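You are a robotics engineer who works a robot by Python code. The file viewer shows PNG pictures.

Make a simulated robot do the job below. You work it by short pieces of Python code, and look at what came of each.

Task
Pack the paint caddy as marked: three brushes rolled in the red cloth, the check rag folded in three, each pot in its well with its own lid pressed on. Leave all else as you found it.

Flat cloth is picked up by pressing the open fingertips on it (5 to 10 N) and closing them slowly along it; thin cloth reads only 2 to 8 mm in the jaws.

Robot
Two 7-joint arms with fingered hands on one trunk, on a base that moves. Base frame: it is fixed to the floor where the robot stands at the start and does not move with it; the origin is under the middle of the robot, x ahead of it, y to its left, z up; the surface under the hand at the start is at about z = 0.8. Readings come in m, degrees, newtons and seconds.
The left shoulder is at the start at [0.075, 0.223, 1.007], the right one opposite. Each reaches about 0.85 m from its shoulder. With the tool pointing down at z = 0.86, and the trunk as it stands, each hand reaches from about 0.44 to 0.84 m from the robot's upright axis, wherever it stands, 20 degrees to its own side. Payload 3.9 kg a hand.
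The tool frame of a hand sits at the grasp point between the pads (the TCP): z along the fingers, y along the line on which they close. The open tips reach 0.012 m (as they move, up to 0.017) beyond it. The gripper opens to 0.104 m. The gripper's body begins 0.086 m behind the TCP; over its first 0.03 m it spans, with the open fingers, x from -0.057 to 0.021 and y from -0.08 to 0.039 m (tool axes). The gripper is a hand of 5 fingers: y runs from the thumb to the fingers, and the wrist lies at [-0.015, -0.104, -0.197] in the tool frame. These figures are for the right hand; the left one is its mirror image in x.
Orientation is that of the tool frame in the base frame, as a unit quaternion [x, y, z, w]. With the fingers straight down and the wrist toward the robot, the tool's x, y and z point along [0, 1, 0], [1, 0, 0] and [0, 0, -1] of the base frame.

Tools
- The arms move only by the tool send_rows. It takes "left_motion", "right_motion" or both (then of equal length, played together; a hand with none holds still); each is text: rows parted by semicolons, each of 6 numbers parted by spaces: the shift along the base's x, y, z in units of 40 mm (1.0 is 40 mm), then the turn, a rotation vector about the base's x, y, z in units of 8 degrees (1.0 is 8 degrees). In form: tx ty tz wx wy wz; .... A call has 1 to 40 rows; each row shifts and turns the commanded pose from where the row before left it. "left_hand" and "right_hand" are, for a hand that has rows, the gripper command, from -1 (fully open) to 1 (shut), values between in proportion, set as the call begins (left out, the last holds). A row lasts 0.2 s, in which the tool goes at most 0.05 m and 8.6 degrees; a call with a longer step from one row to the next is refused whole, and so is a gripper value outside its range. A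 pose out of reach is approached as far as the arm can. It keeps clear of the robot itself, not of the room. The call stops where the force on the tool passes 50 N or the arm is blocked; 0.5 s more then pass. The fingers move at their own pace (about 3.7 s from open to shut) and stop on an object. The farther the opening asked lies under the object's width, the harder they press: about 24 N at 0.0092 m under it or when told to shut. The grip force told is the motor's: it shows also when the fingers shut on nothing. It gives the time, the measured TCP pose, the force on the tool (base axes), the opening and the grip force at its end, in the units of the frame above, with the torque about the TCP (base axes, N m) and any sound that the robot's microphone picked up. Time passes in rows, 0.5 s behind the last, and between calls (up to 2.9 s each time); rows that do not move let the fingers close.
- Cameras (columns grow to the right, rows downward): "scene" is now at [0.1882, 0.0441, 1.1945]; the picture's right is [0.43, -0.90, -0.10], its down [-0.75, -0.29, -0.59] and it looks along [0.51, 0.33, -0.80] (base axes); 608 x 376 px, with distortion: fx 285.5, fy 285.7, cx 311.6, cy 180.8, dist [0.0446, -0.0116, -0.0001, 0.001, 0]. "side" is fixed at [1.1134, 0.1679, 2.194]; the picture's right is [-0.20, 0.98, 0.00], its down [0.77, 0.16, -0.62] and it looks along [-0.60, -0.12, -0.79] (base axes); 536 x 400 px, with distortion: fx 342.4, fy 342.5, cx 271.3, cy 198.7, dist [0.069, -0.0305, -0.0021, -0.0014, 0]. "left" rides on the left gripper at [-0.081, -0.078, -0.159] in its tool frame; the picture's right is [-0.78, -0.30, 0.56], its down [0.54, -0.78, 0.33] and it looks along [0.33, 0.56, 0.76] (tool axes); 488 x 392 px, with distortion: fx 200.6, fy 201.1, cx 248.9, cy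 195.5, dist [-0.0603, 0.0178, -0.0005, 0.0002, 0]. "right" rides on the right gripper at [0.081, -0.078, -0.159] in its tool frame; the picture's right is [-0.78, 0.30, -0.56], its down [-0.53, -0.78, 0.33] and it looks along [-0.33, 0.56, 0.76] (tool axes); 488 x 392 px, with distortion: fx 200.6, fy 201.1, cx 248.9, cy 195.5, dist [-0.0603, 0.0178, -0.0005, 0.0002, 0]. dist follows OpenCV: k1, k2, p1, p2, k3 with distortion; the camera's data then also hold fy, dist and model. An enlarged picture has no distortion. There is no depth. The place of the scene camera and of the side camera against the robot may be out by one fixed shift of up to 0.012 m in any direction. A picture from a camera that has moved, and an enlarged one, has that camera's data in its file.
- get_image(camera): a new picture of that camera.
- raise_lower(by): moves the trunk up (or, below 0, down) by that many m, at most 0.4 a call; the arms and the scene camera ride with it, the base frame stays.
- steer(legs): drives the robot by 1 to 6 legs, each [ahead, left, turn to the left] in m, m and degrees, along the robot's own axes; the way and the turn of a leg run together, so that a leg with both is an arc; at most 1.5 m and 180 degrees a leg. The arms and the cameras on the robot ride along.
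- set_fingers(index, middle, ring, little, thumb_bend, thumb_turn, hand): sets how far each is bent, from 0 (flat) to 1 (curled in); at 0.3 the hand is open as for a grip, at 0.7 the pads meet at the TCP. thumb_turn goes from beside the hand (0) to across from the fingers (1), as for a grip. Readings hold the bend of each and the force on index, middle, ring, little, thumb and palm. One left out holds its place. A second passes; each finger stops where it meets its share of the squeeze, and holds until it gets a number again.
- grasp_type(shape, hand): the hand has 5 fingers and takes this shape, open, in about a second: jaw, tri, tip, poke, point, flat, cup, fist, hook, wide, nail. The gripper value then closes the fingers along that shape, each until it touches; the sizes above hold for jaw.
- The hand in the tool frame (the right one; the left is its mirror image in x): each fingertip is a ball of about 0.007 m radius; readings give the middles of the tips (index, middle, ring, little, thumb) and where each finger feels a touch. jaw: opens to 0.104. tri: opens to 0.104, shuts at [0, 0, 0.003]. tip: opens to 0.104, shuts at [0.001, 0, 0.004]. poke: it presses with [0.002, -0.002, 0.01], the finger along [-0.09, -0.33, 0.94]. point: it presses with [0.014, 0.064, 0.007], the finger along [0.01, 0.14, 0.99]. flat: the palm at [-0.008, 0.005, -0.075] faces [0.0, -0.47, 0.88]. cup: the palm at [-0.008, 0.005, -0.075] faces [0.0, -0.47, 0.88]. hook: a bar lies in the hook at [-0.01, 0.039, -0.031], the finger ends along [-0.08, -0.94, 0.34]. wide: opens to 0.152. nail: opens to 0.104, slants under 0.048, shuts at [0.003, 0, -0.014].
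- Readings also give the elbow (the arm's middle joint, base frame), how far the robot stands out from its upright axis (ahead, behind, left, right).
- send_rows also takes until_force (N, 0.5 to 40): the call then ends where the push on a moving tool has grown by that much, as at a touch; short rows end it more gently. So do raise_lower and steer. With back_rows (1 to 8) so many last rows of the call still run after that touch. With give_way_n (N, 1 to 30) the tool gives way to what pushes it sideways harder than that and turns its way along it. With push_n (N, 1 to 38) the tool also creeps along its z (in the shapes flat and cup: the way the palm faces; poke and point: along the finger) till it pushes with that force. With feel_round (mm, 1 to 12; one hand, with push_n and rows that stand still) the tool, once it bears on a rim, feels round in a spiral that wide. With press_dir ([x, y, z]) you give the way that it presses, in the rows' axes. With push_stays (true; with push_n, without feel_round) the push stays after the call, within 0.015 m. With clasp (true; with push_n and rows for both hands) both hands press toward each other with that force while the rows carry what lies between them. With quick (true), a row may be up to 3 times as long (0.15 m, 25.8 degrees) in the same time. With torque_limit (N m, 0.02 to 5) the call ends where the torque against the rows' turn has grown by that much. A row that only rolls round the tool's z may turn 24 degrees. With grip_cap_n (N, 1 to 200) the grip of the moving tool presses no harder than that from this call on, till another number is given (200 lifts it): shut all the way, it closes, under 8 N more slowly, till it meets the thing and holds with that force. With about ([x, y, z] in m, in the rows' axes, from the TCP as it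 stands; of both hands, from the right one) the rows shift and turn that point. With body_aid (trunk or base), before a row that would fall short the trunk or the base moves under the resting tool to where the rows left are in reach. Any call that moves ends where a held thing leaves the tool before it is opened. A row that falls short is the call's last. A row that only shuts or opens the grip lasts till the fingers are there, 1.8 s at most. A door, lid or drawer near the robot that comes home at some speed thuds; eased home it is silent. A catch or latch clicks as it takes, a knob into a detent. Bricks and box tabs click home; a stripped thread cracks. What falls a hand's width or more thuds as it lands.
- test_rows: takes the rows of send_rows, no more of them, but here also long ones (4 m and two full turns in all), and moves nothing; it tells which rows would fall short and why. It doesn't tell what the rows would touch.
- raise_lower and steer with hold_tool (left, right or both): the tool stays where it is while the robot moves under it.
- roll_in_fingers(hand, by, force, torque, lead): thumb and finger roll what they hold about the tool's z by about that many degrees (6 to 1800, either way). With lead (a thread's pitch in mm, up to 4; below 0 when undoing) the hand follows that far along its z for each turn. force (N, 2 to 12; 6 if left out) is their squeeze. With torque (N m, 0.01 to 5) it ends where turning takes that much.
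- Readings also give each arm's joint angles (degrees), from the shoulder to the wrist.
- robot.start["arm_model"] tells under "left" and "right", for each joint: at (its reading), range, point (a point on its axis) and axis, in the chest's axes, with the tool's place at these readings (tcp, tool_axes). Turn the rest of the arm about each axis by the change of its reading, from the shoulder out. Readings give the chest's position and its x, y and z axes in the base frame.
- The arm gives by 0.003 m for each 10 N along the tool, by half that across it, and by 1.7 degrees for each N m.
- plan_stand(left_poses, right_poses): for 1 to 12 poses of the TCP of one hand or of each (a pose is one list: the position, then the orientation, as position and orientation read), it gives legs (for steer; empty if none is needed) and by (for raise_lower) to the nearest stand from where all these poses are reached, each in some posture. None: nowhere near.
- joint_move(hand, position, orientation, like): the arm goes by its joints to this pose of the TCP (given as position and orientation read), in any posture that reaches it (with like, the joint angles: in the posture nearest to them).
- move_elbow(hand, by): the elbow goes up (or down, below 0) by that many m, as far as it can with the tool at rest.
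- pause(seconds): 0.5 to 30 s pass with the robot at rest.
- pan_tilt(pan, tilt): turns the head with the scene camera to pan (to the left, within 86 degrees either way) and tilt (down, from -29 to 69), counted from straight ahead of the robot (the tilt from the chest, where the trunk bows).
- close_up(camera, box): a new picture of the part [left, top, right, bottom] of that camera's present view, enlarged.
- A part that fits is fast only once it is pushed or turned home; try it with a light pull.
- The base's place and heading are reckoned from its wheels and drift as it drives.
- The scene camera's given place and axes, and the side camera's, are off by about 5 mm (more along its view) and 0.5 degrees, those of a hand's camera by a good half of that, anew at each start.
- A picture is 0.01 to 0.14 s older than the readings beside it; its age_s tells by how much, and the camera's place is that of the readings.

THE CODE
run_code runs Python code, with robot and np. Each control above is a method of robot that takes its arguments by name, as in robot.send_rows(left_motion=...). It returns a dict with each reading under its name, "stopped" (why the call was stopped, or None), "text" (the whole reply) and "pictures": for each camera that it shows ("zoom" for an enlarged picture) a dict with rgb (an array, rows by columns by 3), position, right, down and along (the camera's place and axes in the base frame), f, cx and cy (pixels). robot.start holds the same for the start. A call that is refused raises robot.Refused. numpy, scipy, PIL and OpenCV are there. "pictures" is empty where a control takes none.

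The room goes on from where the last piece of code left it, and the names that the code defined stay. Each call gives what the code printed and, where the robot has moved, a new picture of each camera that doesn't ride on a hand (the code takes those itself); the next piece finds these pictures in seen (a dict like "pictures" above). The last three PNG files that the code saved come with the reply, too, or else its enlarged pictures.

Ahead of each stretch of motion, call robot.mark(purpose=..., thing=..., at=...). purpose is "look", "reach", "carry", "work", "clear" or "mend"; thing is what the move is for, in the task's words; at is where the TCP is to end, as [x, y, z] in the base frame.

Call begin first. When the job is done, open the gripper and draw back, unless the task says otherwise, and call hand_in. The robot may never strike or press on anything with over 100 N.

Request:
begin()

```text
The code runs in /workdir/runs/start0.
time_s: 0.0
left_position: [0.3527, 0.4319, 0.949]
left_orientation: [0.708, 0.706, -0.001, 0.0]
left_contact_force: [0.0, 0.0, 0.0]
left_wrist_torque: [0.0, 0.0, 0.0]
left_opening: 0.1037
left_grasp_force: 0.1
left_shape: jaw
left_bend: [0.3, 0.3, 0.3, 0.3, 0.3, 0.97]
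left_finger forces: [0.1, 0.0, 0.0, 0.0, 0.0, 0.0]
left_fingertips: [[-0.0063, 0.058, 0.0027], [0.0108, 0.0584, 0.0037], [0.029, 0.0607, 0.0], [0.0432, 0.0563, -0.0189], [-0.0005, -0.0595, 0.0022]]
left_joint angles: [-16.7, 74.6, 73.1, 127.7, 88.6, -97.9, 22.9]
left_elbow: [0.046, 0.544, 0.944]
right_position: [0.4369, 0.0045, 0.9798]
right_orientation: [0.707, 0.707, -0.002, -0.001]
right_contact_force: [0.0, 0.0, 0.0]
right_wrist_torque: [0.0, 0.0, 0.0]
right_opening: 0.1037
right_grasp_force: 0.1
right_shape: jaw
right_bend: [0.3, 0.3, 0.3, 0.3, 0.3, 0.97]
right_finger forces: [0.0, 0.0, 0.0, 0.0, 0.0, 0.1]
right_fingertips: [[0.0056, 0.0579, 0.0039], [-0.0103, 0.0598, 0.0043], [-0.0283, 0.0587, -0.0008], [-0.0424, 0.0571, -0.0188], [0.0002, -0.0588, 0.0022]]
right_joint angles: [131.3, 19.6, -84.4, 114.8, -96.4, 95.8, -85.5]
right_elbow: [0.352, -0.314, 1.158]
trunk travel left (down, up): [-0.137, 0.254]
robot x, y, heading: [-0.001, -0.0008, -0.0]
stands out: [0.51, 0.44, 0.61, 0.37]
chest position: [0.0371, 0.0019, 1.0153]
chest axes: [[0.9735, -0.0004, -0.2286], [0.0, 1.0, -0.0019], [0.2286, 0.0018, 0.9735]]
head pan, tilt: [25.9, 41.4]
at 0 s; pictures: scene, side
```

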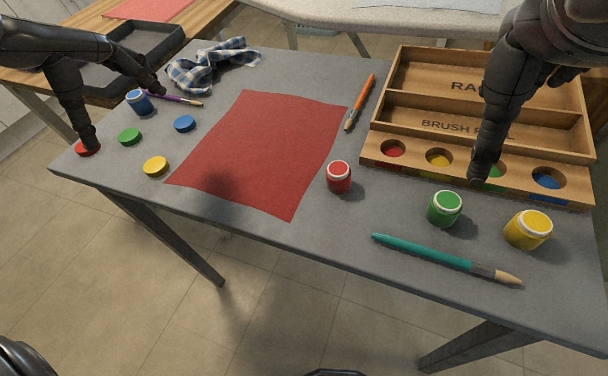

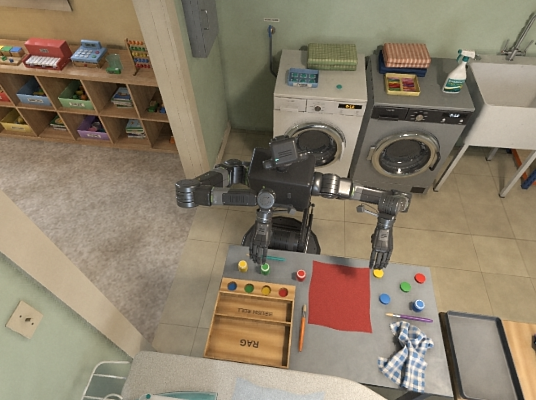

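```python
import numpy as np, cv2
from PIL import Image
print(robot.start.keys())
for k,v in robot.start['pictures'].items():
    print(k,{a:(b if a!='rgb' else b.shape) for a,b in v.items()})
print(robot.start['arm_model'])
a=robot.close_up(camera='side',box=[190,235,330,375])
b=robot.close_up(camera='side',box=[320,250,460,400])
c=robot.close_up(camera='scene',box=[340,30,608,300])
print(a['text'])
print({k:(v if k!='rgb' else v.shape) for k,v in a['pictures']['zoom'].items()})
```

```text
dict_keys(['stopped', 'text', 'time_s', 'left_position', 'left_orientation', 'left_contact_force', 'left_wrist_torque', 'left_opening', 'left_grasp_force', 'left_shape', 'left_bend', 'left_finger forces', 'left_fingertips', 'left_joint angles', 'left_elbow', 'right_position', 'right_orientation', 'right_contact_force', 'right_wrist_torque', 'right_opening', 'right_grasp_force', 'right_shape', 'right_bend', 'right_finger forces', 'right_fingertips', 'right_joint angles', 'right_elbow', 'trunk travel left (down, up)', 'robot x, y, heading', 'stands out', 'chest position', 'chest axes', 'head pan, tilt', 'pictures', 'arm_model'])
scene {'position': array([0.1882, 0.0441, 1.1945]), 'right': array([ 0.4258, -0.8995, -0.0983]), 'down': array([-0.75  , -0.2901, -0.5944]), 'along': array([ 0.5061,  0.3268, -0.7981]), 'f': 285.5, 'cx': 311.6, 'cy': 180.8, 'fy': 285.7, 'dist': array([ 0.0446, -0.0116, -0.0001,  0.001 ,  0.    ]), 'model': 'radial', 'age_s': 0.091, 'rgb': (376, 608, 3)}
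right {'position': array([0.359 , 0.0864, 1.1398]), 'right': array([ 0.2982, -0.7753,  0.5567]), 'down': array([-0.7774, -0.5357, -0.3296]), 'along': array([ 0.5538, -0.3345, -0.7625]), 'f': 200.6, 'cx': 248.9, 'cy': 195.5, 'fy': 201.1, 'dist': array([-0.0603,  0.0178, -0.0005,  0.0002,  0.    ]), 'model': 'radial', 'age_s': 0.106, 'rgb': (392, 488, 3)}
left {'position': array([0.2749, 0.3513, 1.1092]), 'right': array([-0.2973, -0.7767, -0.5552]), 'down': array([-0.777 ,  0.5348, -0.3321]), 'along': array([ 0.5549,  0.3327, -0.7625]), 'f': 200.6, 'cx': 248.9, 'cy': 195.5, 'fy': 201.1, 'dist': array([-0.0603,  0.0178, -0.0005,  0.0002,  0.    ]), 'model': 'radial', 'age_s': 0.11, 'rgb': (392, 488, 3)}
side {'position': array([1.1134, 0.1679, 2.194 ]), 'right': array([-0.2   ,  0.9798,  0.    ]), 'down': array([ 0.7708,  0.1574, -0.6173]), 'along': array([-0.6049, -0.1235, -0.7867]), 'f': 342.4, 'cx': 271.3, 'cy': 198.7, 'fy': 342.5, 'dist': array([ 0.069 , -0.0305, -0.0021, -0.0014,  0.    ]), 'model': 'radial', 'age_s': 0.105, 'rgb': (400, 536, 3)}
{'left': {'at': [-16.73, 74.56, 73.08, 127.66, 88.58, -97.95, 22.9], 'range': [[-66.0, 170.0], [-23.0, 147.0], [-147.0, 147.0], [2.0, 144.0], [-164.0, 164.0], [-115.0, 115.0], [-172.0, 172.0]], 'point': [[0.0387, 0.1516, 0.0007], [0.0387, 0.2212, 0.0008], [0.0311, 0.3159, -0.0241], [0.0244, 0.5421, -0.0661], [0.0759, 0.5229, 0.0159], [0.174, 0.443, 0.178], [0.2163, 0.4431, 0.1428]], 'axis': [[0.0004, -1.0, -0.0018], [0.958, 0.0009, -0.2869], [0.0768, -0.9643, 0.2533], [0.836, -0.0762, -0.5434], [-0.477, 0.3885, -0.7884], [-0.2504, -0.9199, -0.3018], [-0.7684, -0.0008, 0.64]], 'slides': [False, False, False, False, False, False, False], 'tcp': [0.3208, 0.4283, 0.0098], 'tool_axes': [[0.0015, 1.0, 0.003], [0.9735, -0.0021, 0.2285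], [0.2285, 0.0026, -0.9735]]}, 'right': {'at': [131.34, 19.58, -84.37, 114.8, -96.36, 95.83, -85.46], 'range': [[-66.0, 170.0], [-23.0, 147.0], [-147.0, 147.0], [2.0, 144.0], [-164.0, 164.0], [-115.0, 115.0], [-172.0, 172.0]], 'point': [[0.0388, -0.1554, 0.0001], [0.0388, -0.2249, 0.0], [0.1083, -0.258, 0.0612], [0.2741, -0.3163, 0.2099], [0.276, -0.2186, 0.2244], [0.2496, -0.0146, 0.2259], [0.2918, -0.0145, 0.1907]], 'axis': [[0.0004, -1.0, -0.0018], [0.6614, 0.0017, -0.7501], [0.7068, -0.336, 0.6225], [-0.6828, -0.0941, 0.7245], [-0.1286, 0.9917, 0.0075], [-0.6391, -0.0771, -0.7652], [0.7674, 0.0019, -0.6411]], 'slides': [False, False, False, False, False, False, False], 'tcp': [0.3961, 0.0009, 0.0576], 'tool_axes': [[-0.0001, 1.0, 0.0029], [0.9739, -0.0005, 0.227], [0.227, 0.0028, -0.9739]]}}
2.87 times; it has an f, cx and cy of its own
{'position': array([1.1134, 0.1679, 2.194 ]), 'right': array([-0.2   ,  0.9798,  0.    ]), 'down': array([ 0.7708,  0.1574, -0.6173]), 'along': array([-0.6049, -0.1235, -0.7867]), 'f': 982.3, 'cx': 300.0, 'cy': -103.8, 'age_s': 0.105, 'rgb': (396, 536, 3)}
at 0 s; pictures: 002_zoom.png, 003_zoom.png, 004_zoom.png
```

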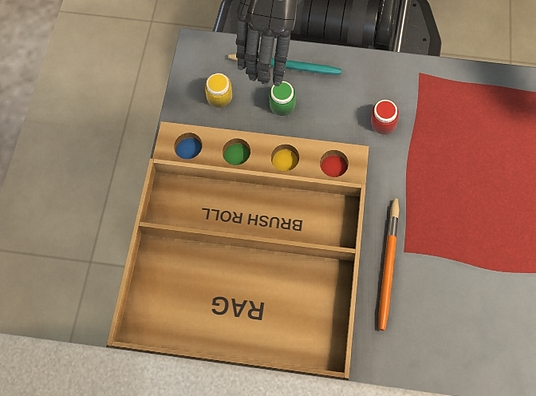

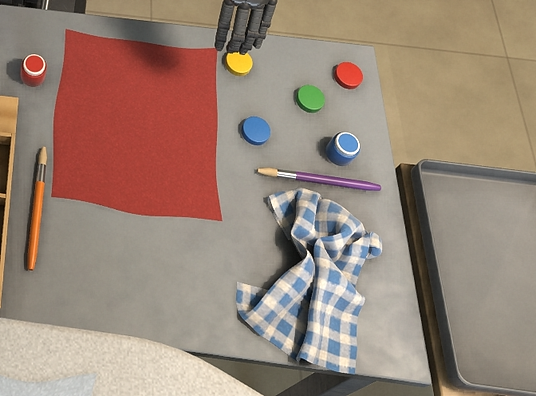

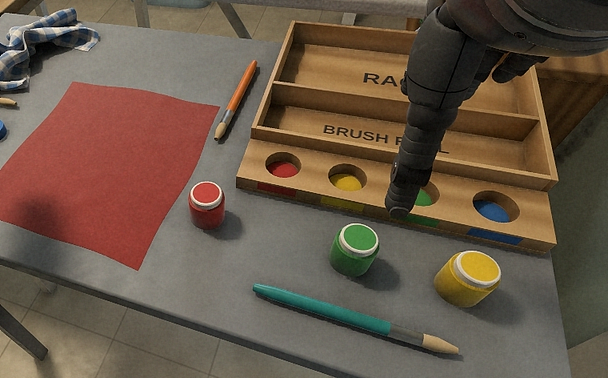

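```python
from scipy.spatial.transform import Rotation as Rot
def K_of(p): return np.array([[p['f'],0,p['cx']],[0,p.get('fy',p['f']),p['cy']],[0,0,1.]])
def D_of(p): return np.array(p.get('dist',np.zeros(5)),float)
def Rc(p):
    M=np.array([p['right'],p['down'],p['along']],float)
    u,s,vt=np.linalg.svd(M); return u@vt
def ray(p,uv):
    q=cv2.undistortPointsIter(np.array(uv,float).reshape(-1,1,2),K_of(p),D_of(p),None,None,(cv2.TERM_CRITERIA_COUNT,50,0)).reshape(-1,2)
    d=np.c_[q,np.ones(len(q))]@Rc(p)
    return d/np.linalg.norm(d,axis=1)[:,None]
def onz(p,uv,z):
    d=ray(p,uv); o=np.array(p['position']); t=(z-o[2])/d[:,2]
    r=o+d*t[:,None]
    return r[0] if np.ndim(uv)==1 else r
def proj(p,P):
    P=np.array(P,float).reshape(-1,3)
    c=(P-p['position'])@Rc(p).T
    x=c[:,0]/c[:,2]; y=c[:,1]/c[:,2]; k1,k2,p1,p2,k3=D_of(p)
    r2=x*x+y*y; s=1+k1*r2+k2*r2**2+k3*r2**3
    xd=x*s+2*p1*x*y+p2*(r2+2*x*x); yd=y*s+p1*(r2+2*y*y)+2*p2*x*y
    K=K_of(p)
    uv=np.c_[xd*K[0,0]+K[0,2],yd*K[1,1]+K[1,2]]
    uv[(c[:,2]<=0)|(r2>3.2)]=-1e4
    return uv
def tri(*obs):
    A=np.zeros((3,3));b=np.zeros(3);L=[]
    for p,uv in obs:
        d=ray(p,uv)[0];o=np.array(p['position']);M=np.eye(3)-np.outer(d,d);A+=M;b+=M@o;L.append((M,o))
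    X=np.linalg.solve(A,b)
    return X.round(4),[round(float(np.linalg.norm(M@(X-o))),4) for M,o in L]
def ortho(p,z,xr,yr,res=0.001,grid=0.05):
    # picture: up=+x, left=+y
    xs=np.arange(xr[1],xr[0],-res); ys=np.arange(yr[1],yr[0],-res)
    X,Y=np.meshgrid(xs,ys,indexing='ij')
    uv=proj(p,np.c_[X.ravel(),Y.ravel(),np.full(X.size,z)]).astype(np.float32)
    im=cv2.remap(p['rgb'],uv[:,0].reshape(X.shape),uv[:,1].reshape(X.shape),cv2.INTER_CUBIC)
    im=np.ascontiguousarray(im)
    if grid:
        ov=im.copy()
        for x in np.arange(np.ceil(xr[0]/grid)*grid,xr[1],grid):
            r=int(round((xr[1]-x)/res)); cv2.line(ov,(0,r),(im.shape[1],r),(255,255,255),1)
        for y in np.arange(np.ceil(yr[0]/grid)*grid,yr[1],grid):
            c=int(round((yr[1]-y)/res)); cv2.line(ov,(c,0),(c,im.shape[0]),(255,255,255),1)
        im=cv2.addWeighted(ov,0.3,im,0.7,0)
        for x in np.arange(np.ceil(xr[0]/grid)*grid,xr[1],grid):
            r=int(round((xr[1]-x)/res)); cv2.putText(im,'%.2f'%x,(0,r-2),0,0.4,(255,255,0),1,cv2.LINE_AA)
        for y in np.arange(np.ceil(yr[0]/grid)*grid,yr[1],grid):
            c=int(round((yr[1]-y)/res)); cv2.putText(im,'%.2f'%y,(c+2,12),0,0.4,(0,255,255),1,cv2.LINE_AA)
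    return im
def save(im,name,s=1):
    if s!=1: im=cv2.resize(im,None,fx=s,fy=s,interpolation=cv2.INTER_CUBIC)
    Image.fromarray(im).save(name+'.png')
def img(cam): return robot.get_image(camera=cam)['pictures'][cam]
def zoom(cam,box): return robot.close_up(camera=cam,box=[int(round(b)) for b in box])['pictures']['zoom']
P0=robot.start['pictures']
Z0=[a['pictures']['zoom'],b['pictures']['zoom'],c['pictures']['zoom']]
save(P0['left']['rgb'],'l',2);save(P0['right']['rgb'],'r',2);save(P0['scene']['rgb'],'s',2)
```

```text
at 0 s; pictures: l.png, r.png, s.png
```

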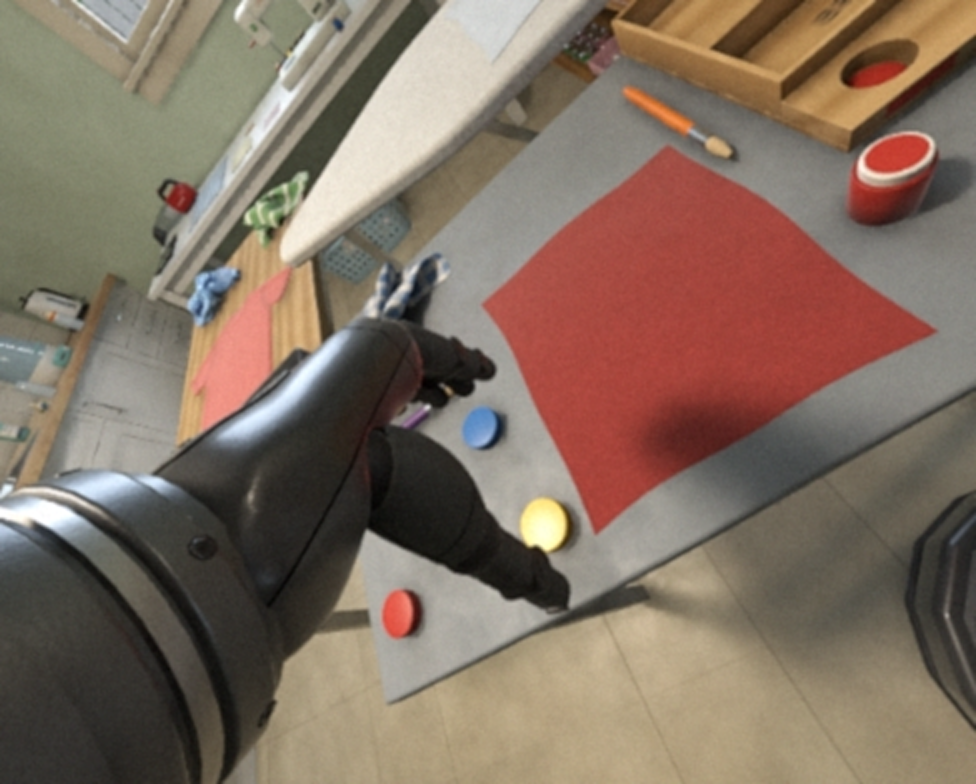

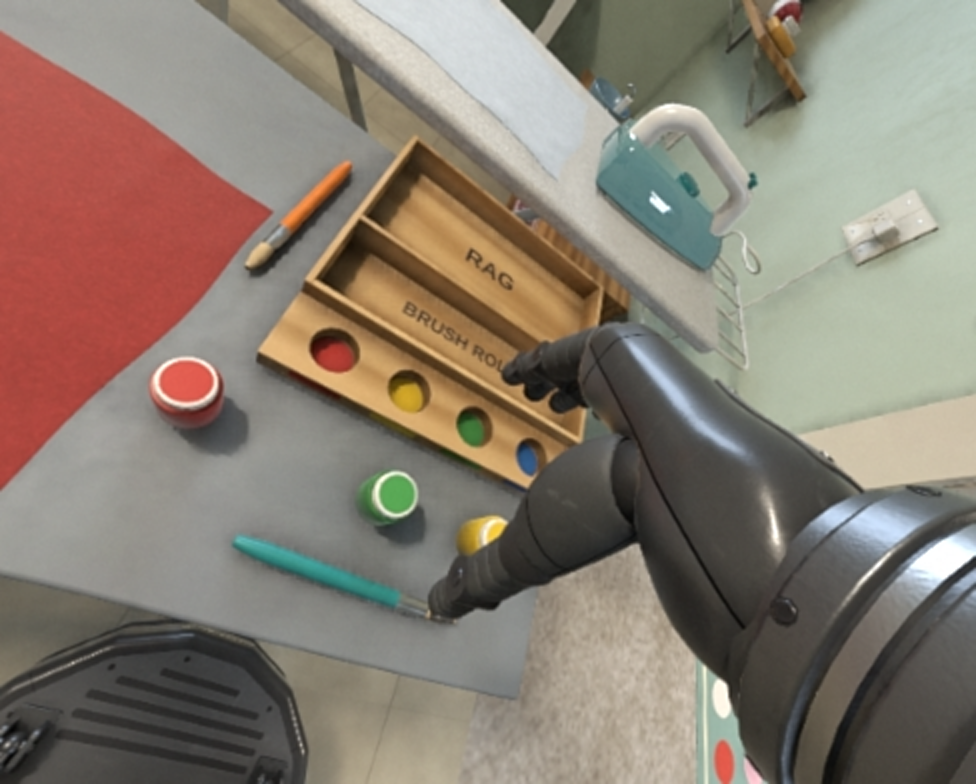

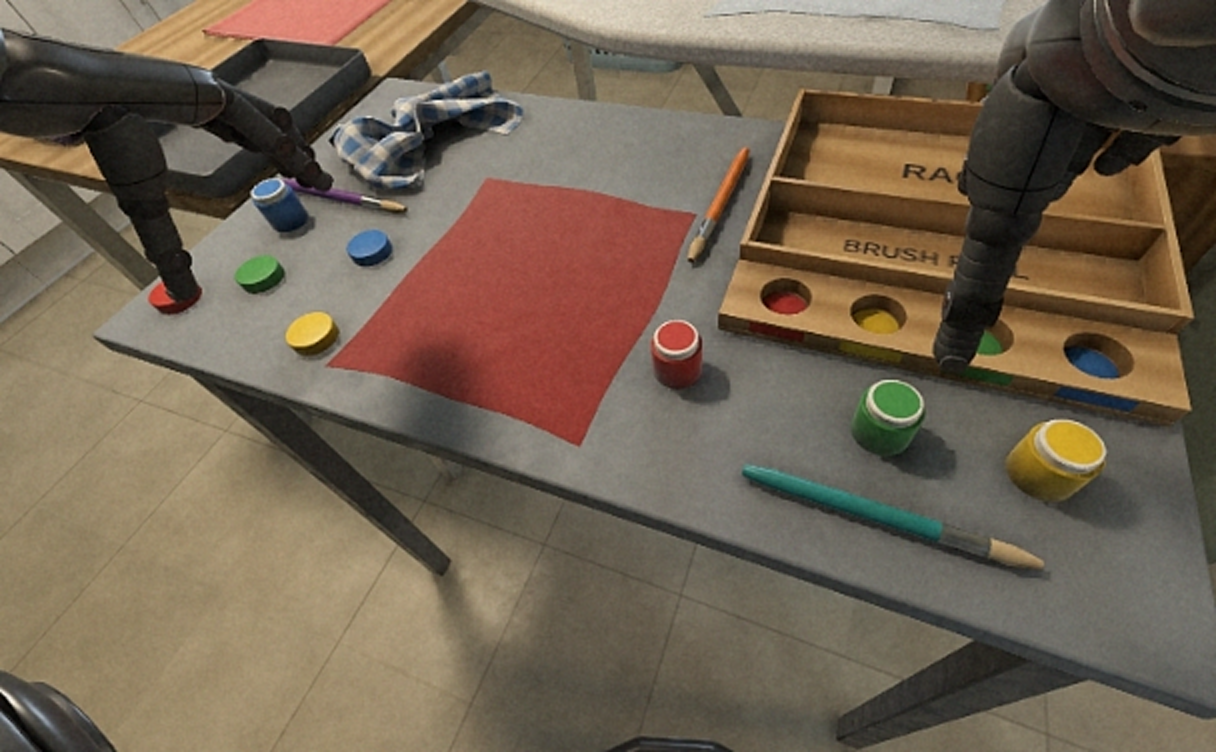

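```python
S,L,R_,SD=P0['scene'],P0['left'],P0['right'],P0['side']
h=lambda u,v:((u+.5)/2-.5,(v+.5)/2-.5)
print('far right',tri((S,h(696,214)),(L,h(668,146)),(R_,h(272,210))))
print('far right LR',tri((L,h(668,146)),(R_,h(272,210))))
print('far left',tri((S,h(487,178)),(L,h(483,304))), tri((Z0[1],(222,221)),(L,h(483,304))))
print('near left',tri((S,h(327,365)),(L,h(597,534))))
print('near right',tri((S,h(580,445)),(L,h(937,330))))
print('red pot top',tri((S,h(677,337)),(L,h(897,155)),(R_,h(187,382))), tri((L,h(897,155)),(R_,h(187,382))))
print('green pot top',tri((S,h(895,402)),(R_,h(395,494)),(Z0[0],(282,93))))
save(ortho(S,0.8,(0.2,0.85),(-0.25,0.75)),'o1')
save(ortho(zoom('side',[190,240,450,400]),0.8,(0.2,0.85),(-0.25,0.75)),'o2')
```

```text
far right (array([0.6317, 0.2176, 0.8013]), [0.0054, 0.0024, 0.0032])
far right LR (array([0.629 , 0.2189, 0.8004]), [0.0002, 0.0002])
far left (array([0.6132, 0.4636, 0.8055]), [0.0028, 0.0028]) (array([0.6189, 0.469 , 0.7969]), [0.0028, 0.0028])
near left (array([0.3341, 0.4488, 0.8091]), [0.0004, 0.0004])
near right (array([0.3524, 0.2032, 0.7999]), [0.0, 0.0])
red pot top (array([0.4446, 0.1602, 0.8432]), [0.0036, 0.0015, 0.0031]) (array([0.4431, 0.1613, 0.8423]), [0.0015, 0.0015])
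green pot top (array([0.4469, 0.0019, 0.8389]), [0.0053, 0.0043, 0.0027])
at 0 s; pictures: o1.png, o2.png
```

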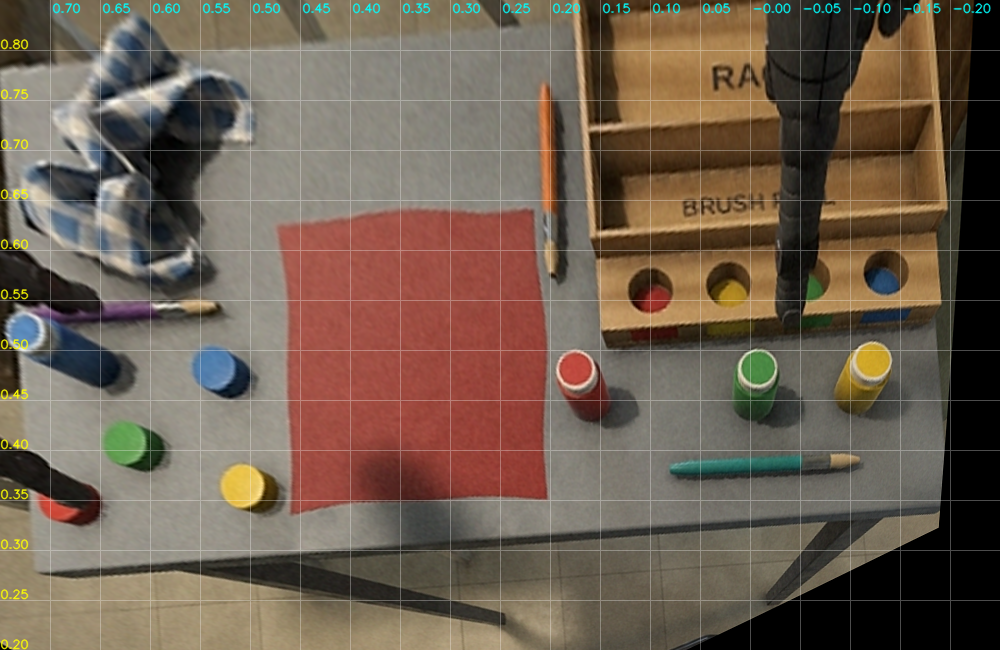

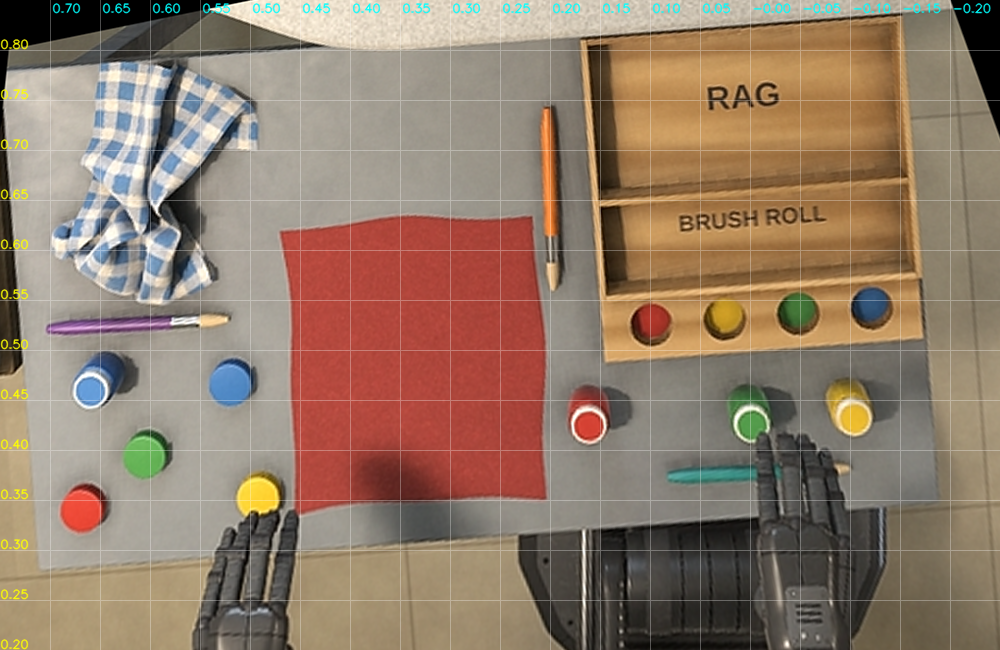

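```python
z1=zoom('side',[365,315,455,395]); z2=zoom('scene',[160,25,270,105]); z3=zoom('scene',[60,80,215,185])
save(z1['rgb'],'z1',2);save(z2['rgb'],'z2',2);save(z3['rgb'],'z3',2)
print(z1['f'],z2['f'],z3['f'])
```

```text
1725.4 1365.4 1037.0
at 0 s; pictures: z1.png, z2.png, z3.png
```

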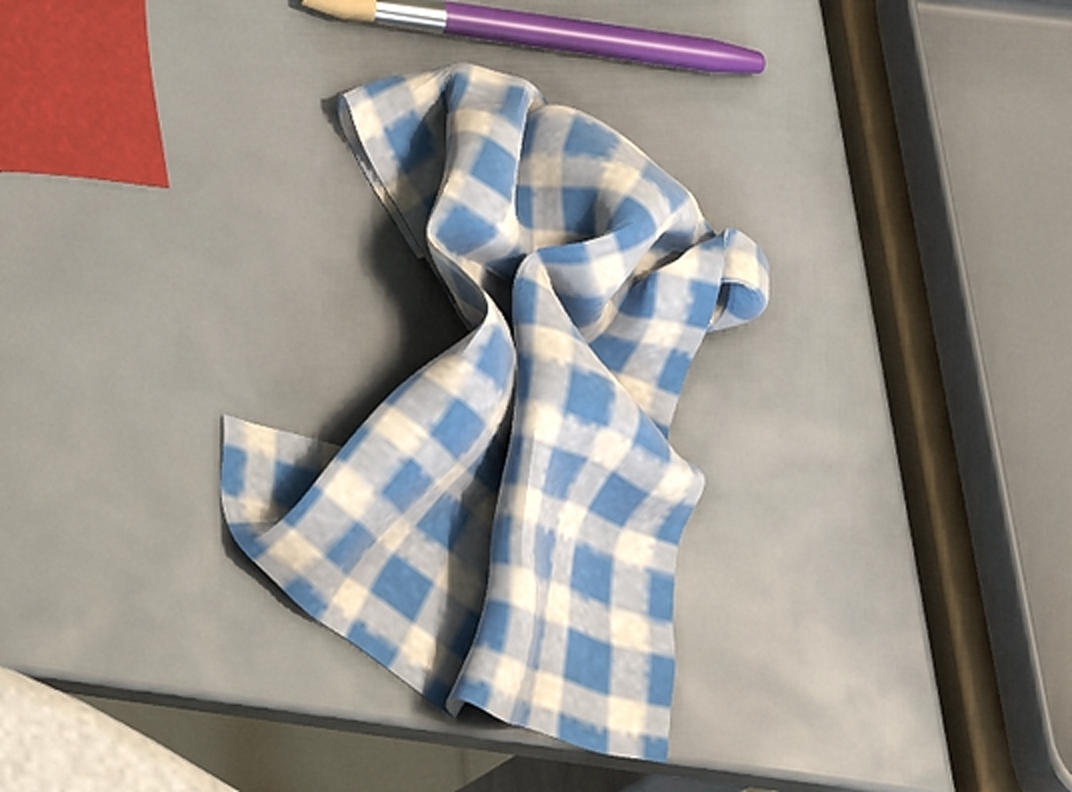

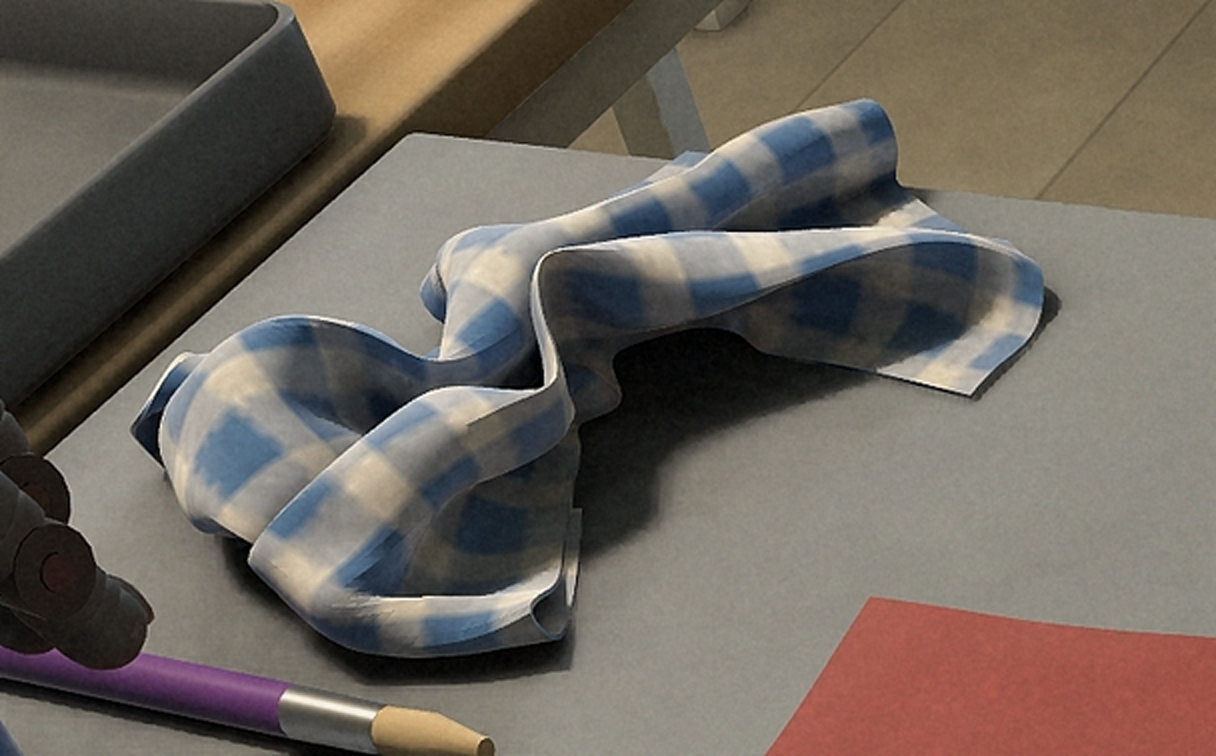

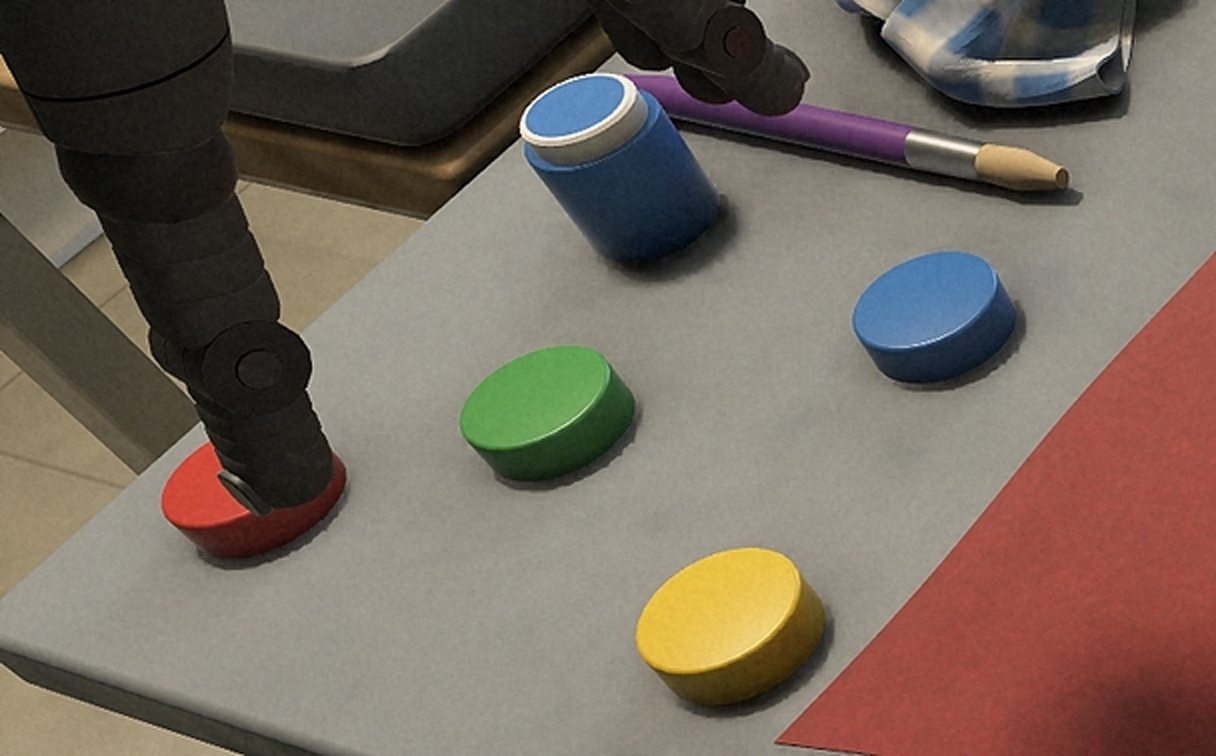

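```python
SZ={'scene':(608,376),'side':(536,400),'left':(488,392),'right':(488,392)}
def zat(cam,P,half,base=None):
    """zoom of cam round world points P (with margin half, m)"""
    base=base or img(cam)
    P=np.array(P,float).reshape(-1,3)
    Q=np.vstack([P+np.array([a,b,c])*half for a in(-1,1) for b in(-1,1) for c in(-.3,.3)])
    uv=proj(base,Q); uv=uv[uv[:,0]>-5000]; W,H=SZ[cam]
    l,t=np.clip(uv.min(0),0,[W-20,H-20]); r,b_=np.clip(uv.max(0),[l+16,t+16],[W,H])
    return zoom(cam,[l,t,r,b_])
def hortho(cam,z,xr,yr,res=0.0005,grid=0.02,base=None):
    p=zat(cam,[[x,y,z] for x in xr for y in yr],0.003,base)
    return ortho(p,z,xr,yr,res,grid)
ims=[hortho(c,0.808,(0.35,0.41),(-0.13,0.11),0.00025,0.01) for c in ('scene','side','right')]
save(np.vstack(ims),'o1')
ims=[hortho(c,0.808,(0.54,0.77),(0.14,0.23),0.0003,0.02) for c in ('scene','side','right','left')]
save(np.hstack(ims),'o2')
ims=[hortho(c,0.808,(0.49,0.56),(0.49,0.73),0.00025,0.01) for c in ('scene','side','left')]
save(np.vstack(ims),'o3')
```

```text
at 0 s; pictures: o1.png, o2.png, o3.png
```

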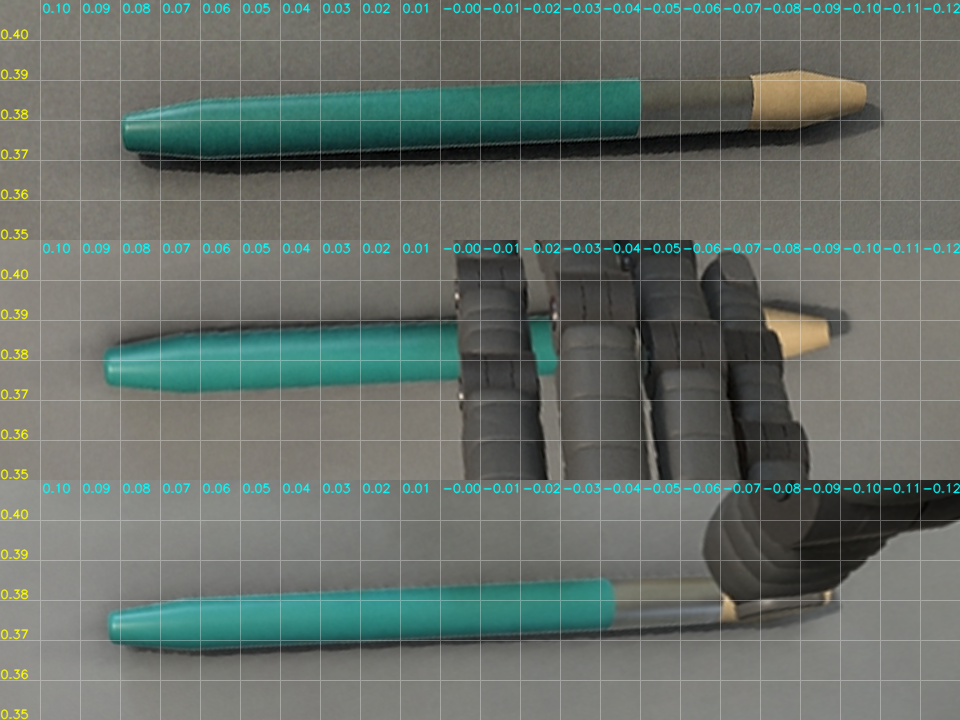

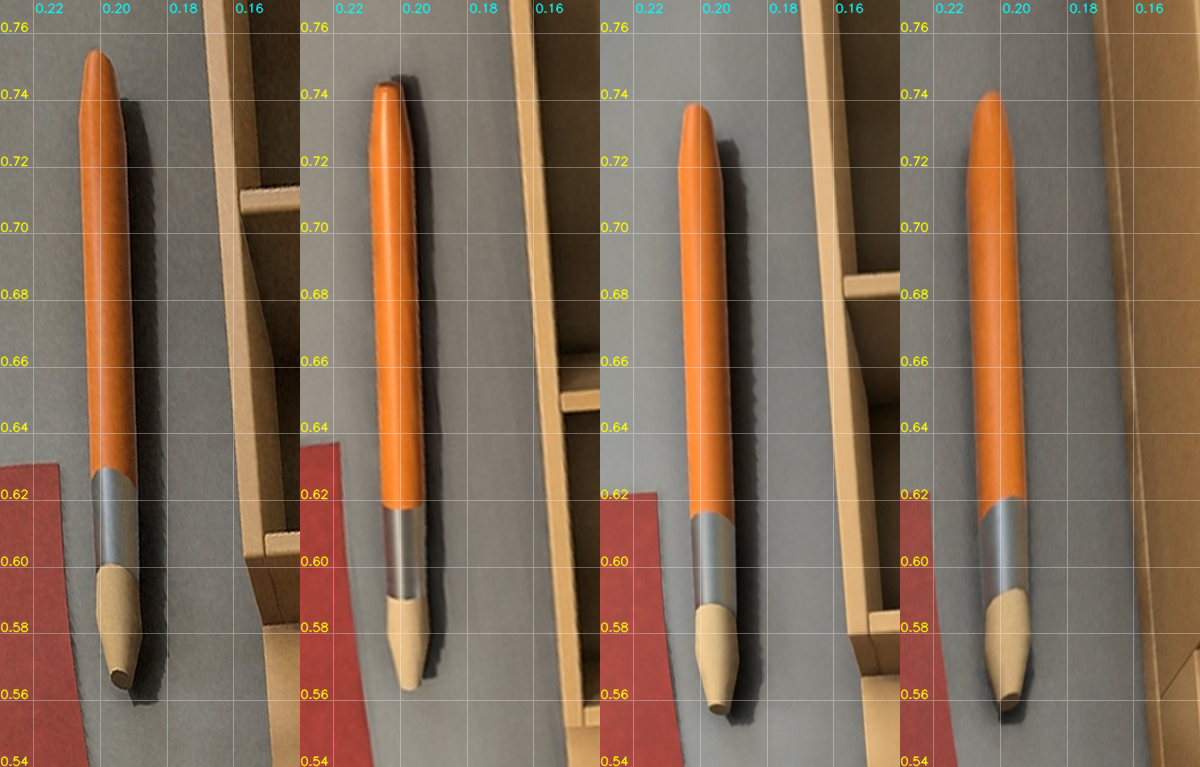

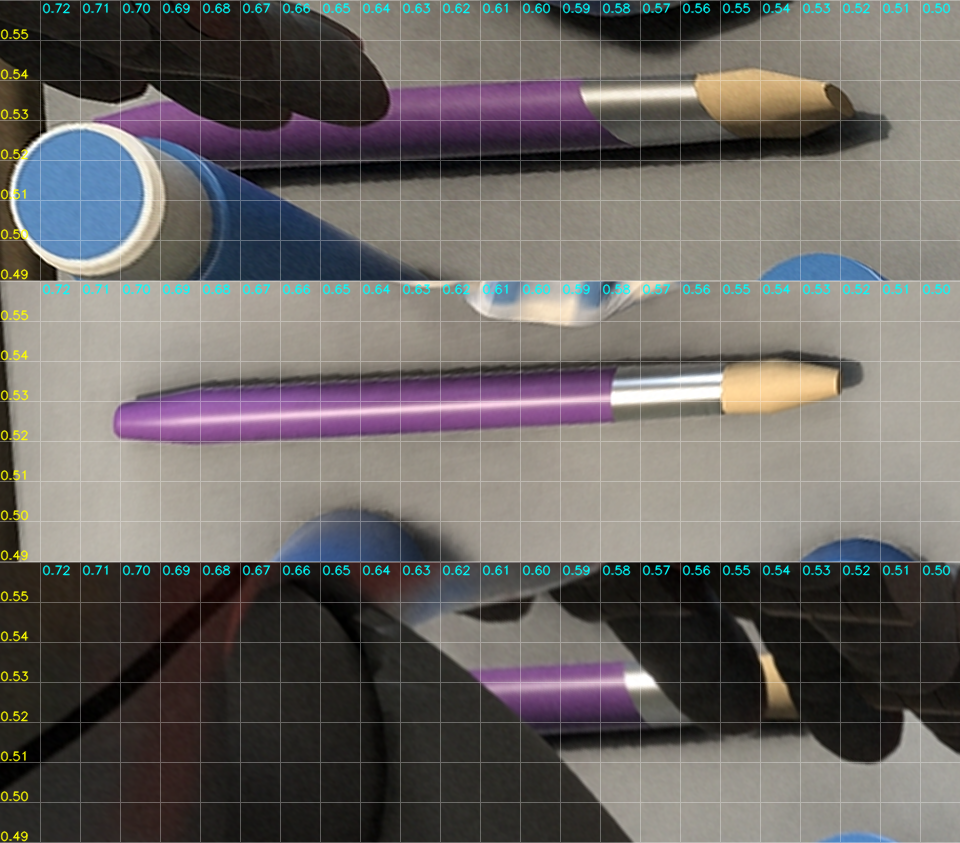

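```python
cad=[[0.5,0.16,0.8],[0.52,-0.17,0.8],[0.82,0.18,0.85],[0.84,-0.15,0.85]]
cs,cr,cd=[zat(c,cad,0.005) for c in('scene','right','side')]
save(cs['rgb'],'z1',2);save(cr['rgb'],'z2',2);save(cd['rgb'],'z3',2)
```

```text
at 0 s; pictures: z1.png, z2.png, z3.png
```

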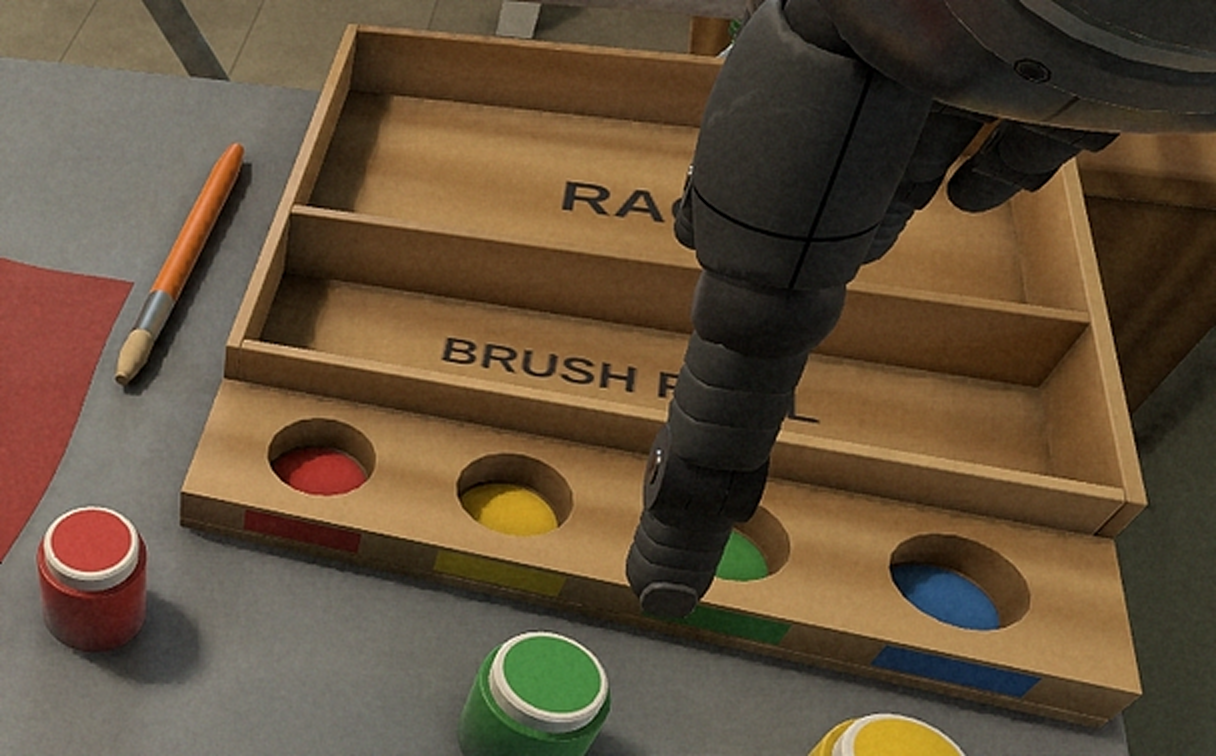

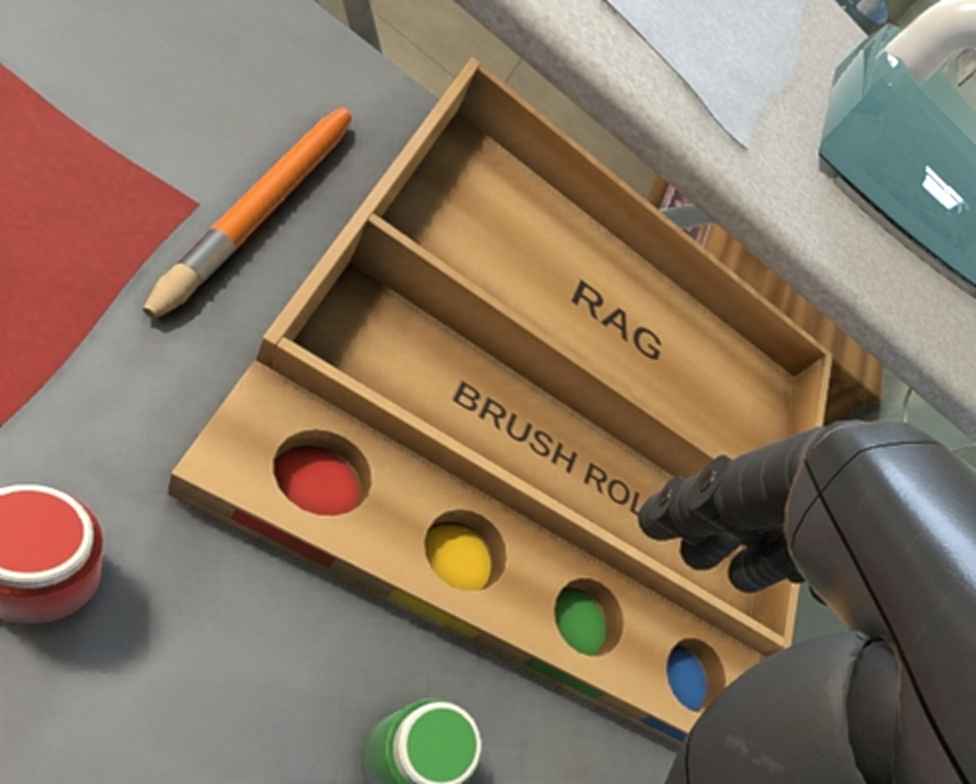

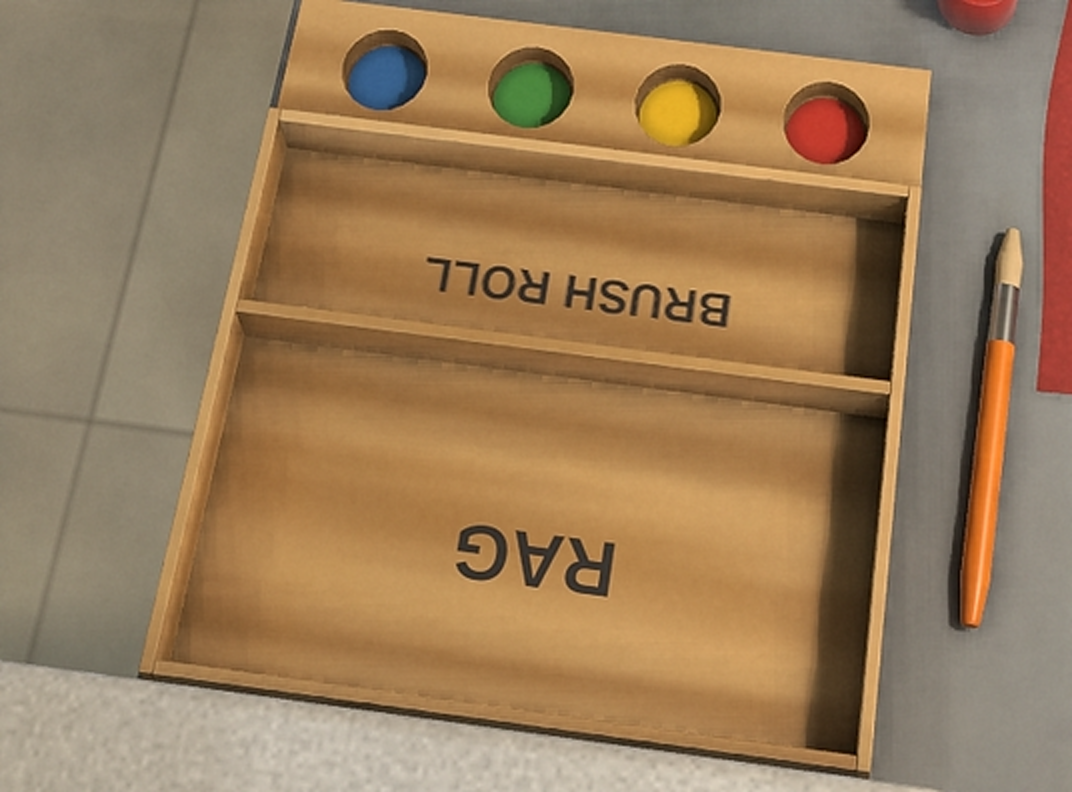

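```python
from scipy.optimize import least_squares
OBS=[] # (cam, picture, name, uv)
def add(cam,p,d,half=True):
    for n,uv in d.items(): OBS.append((cam,p,n,np.array(h(*uv) if half else uv,float)))
add('scene',cs,dict(c_nl=(181,492),c_nr=(1142,694),w_nl=(226,346),w_fl=(348,24),d_l=(294,205),d_r=(1087,312),w_nr=(1146,505),cl_fr=(134,283)))
add('right',cr,dict(c_nl=(171,474),w_nl=(263,338),w_fl=(472,58),d_l=(374,213),w_fr=(832,355),cl_fr=(200,205),w_nr=(792,647)))
add('side',cd,dict(c_nl=(932,71),w_nl=(921,187),w_fl=(869,772),d_l=(890,392),d_r=(237,311),w_fr=(139,672),w_nr=(268,108)))
def hsv(im): return cv2.cvtColor(im,cv2.COLOR_RGB2HSV).astype(int)
def cmask(im,col):
    H=hsv(im);h_,s,v=H[...,0],H[...,1],H[...,2]
    m={'red':((h_<8)|(h_>172))&(s>120),'yellow':(h_>18)&(h_<32)&(s>140),'green':(h_>45)&(h_<80)&(s>70),'blue':(h_>95)&(h_<115)&(s>80)}[col]
    return (m&(v>30)).astype(np.uint8)
def o2w(xr,yr,res,c,r): return xr[1]-r*res, yr[1]-c*res
bases={c:img(c) for c in SZ}
dbg=[]
# cloth corners
for n,(x,y,sx,sy) in dict(cl_fl=(0.62,0.468,1,1),cl_nl=(0.336,0.455,-1,1),cl_nr=(0.351,0.203,-1,-1),cl_fr=(0.63,0.218,1,-1)).items():
    for cam in ('scene','side','left'):
        if cam=='scene' and n=='cl_fr':continue
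        if cam=='side' and n=='cl_nl':continue
        xr=(x-.02,x+.02);yr=(y-.013,y+.015);res=.0002
        p=zat(cam,[x,y,.801],.025,bases[cam]); o=ortho(p,.801,xr,yr,res,0)
        m=cmask(o,'red'); k,lab,st,_=cv2.connectedComponentsWithStats(m); m=lab==1+np.argmax(st[1:,4])
        rr,cc=np.nonzero(m); i=np.argmax(-sx*rr-sy*cc); X,Y=o2w(xr,yr,res,cc[i],rr[i])
        OBS.append((cam,p,n,proj(p,[X,Y,.801])[0])); cv2.circle(o,(cc[i],rr[i]),3,(0,255,0),1); dbg.append(cv2.resize(o,(140,200)))
dbg2=[]
for n,col,(x,y),cams in [('p_red','red',(.443,.161),('scene','side','left','right')),('p_green','green',(.445,.002),('scene','side','right')),('p_yel','yellow',(.45,-.095),('scene','side')),('p_blue','blue',(.478,.648),('scene','side'))]:
    for cam in cams:
        xr=(x-.03,x+.03);yr=(y-.03,y+.03);res=.0003
        p=zat(cam,[x,y,.845],.03,bases[cam]); o=ortho(p,.845,xr,yr,res,0)
        m=cmask(o,col); k,lab,st,ce=cv2.connectedComponentsWithStats(m)
        sc=[abs(st[i,4]/(np.pi*(.0135/res)**2)-1)+abs(st[i,2]/st[i,3]-1)+abs(st[i,4]/(st[i,2]*st[i,3])-.785)*3 for i in range(1,k)]
        i=1+int(np.argmin(sc)); X,Y=o2w(xr,yr,res,*ce[i]); print(n,cam,round(X,4),round(Y,4),'dia',round(2*np.sqrt(st[i,4]/np.pi)*res,4),round(min(sc),2))
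        OBS.append((cam,p,n,proj(p,[X,Y,.845])[0])); cv2.circle(o,tuple(int(v) for v in ce[i]),3,(255,255,255),1); dbg2.append(cv2.resize(o,(140,140)))
save(np.hstack(dbg),'o1');save(np.hstack(dbg2),'o2')
```

```text
p_red scene 0.4474 0.1592 dia 0.0297 0.21
p_red side 0.4469 0.1624 dia 0.0291 0.16
p_red left 0.444 0.1633 dia 0.0285 0.14
p_red right 0.4413 0.16 dia 0.0286 0.14
p_green scene 0.4486 -0.0024 dia 0.0299 0.24
p_green side 0.4483 0.0048 dia 0.0283 0.27
p_green right 0.4421 0.0037 dia 0.0287 0.14
p_yel scene 0.4553 -0.104 dia 0.0299 0.24
p_yel side 0.4541 -0.0947 dia 0.029 0.17
p_blue scene 0.4805 0.6464 dia 0.029 0.19
p_blue side 0.4805 0.6446 dia 0.0288 0.14
at 0 s; pictures: o1.png, o2.png
```

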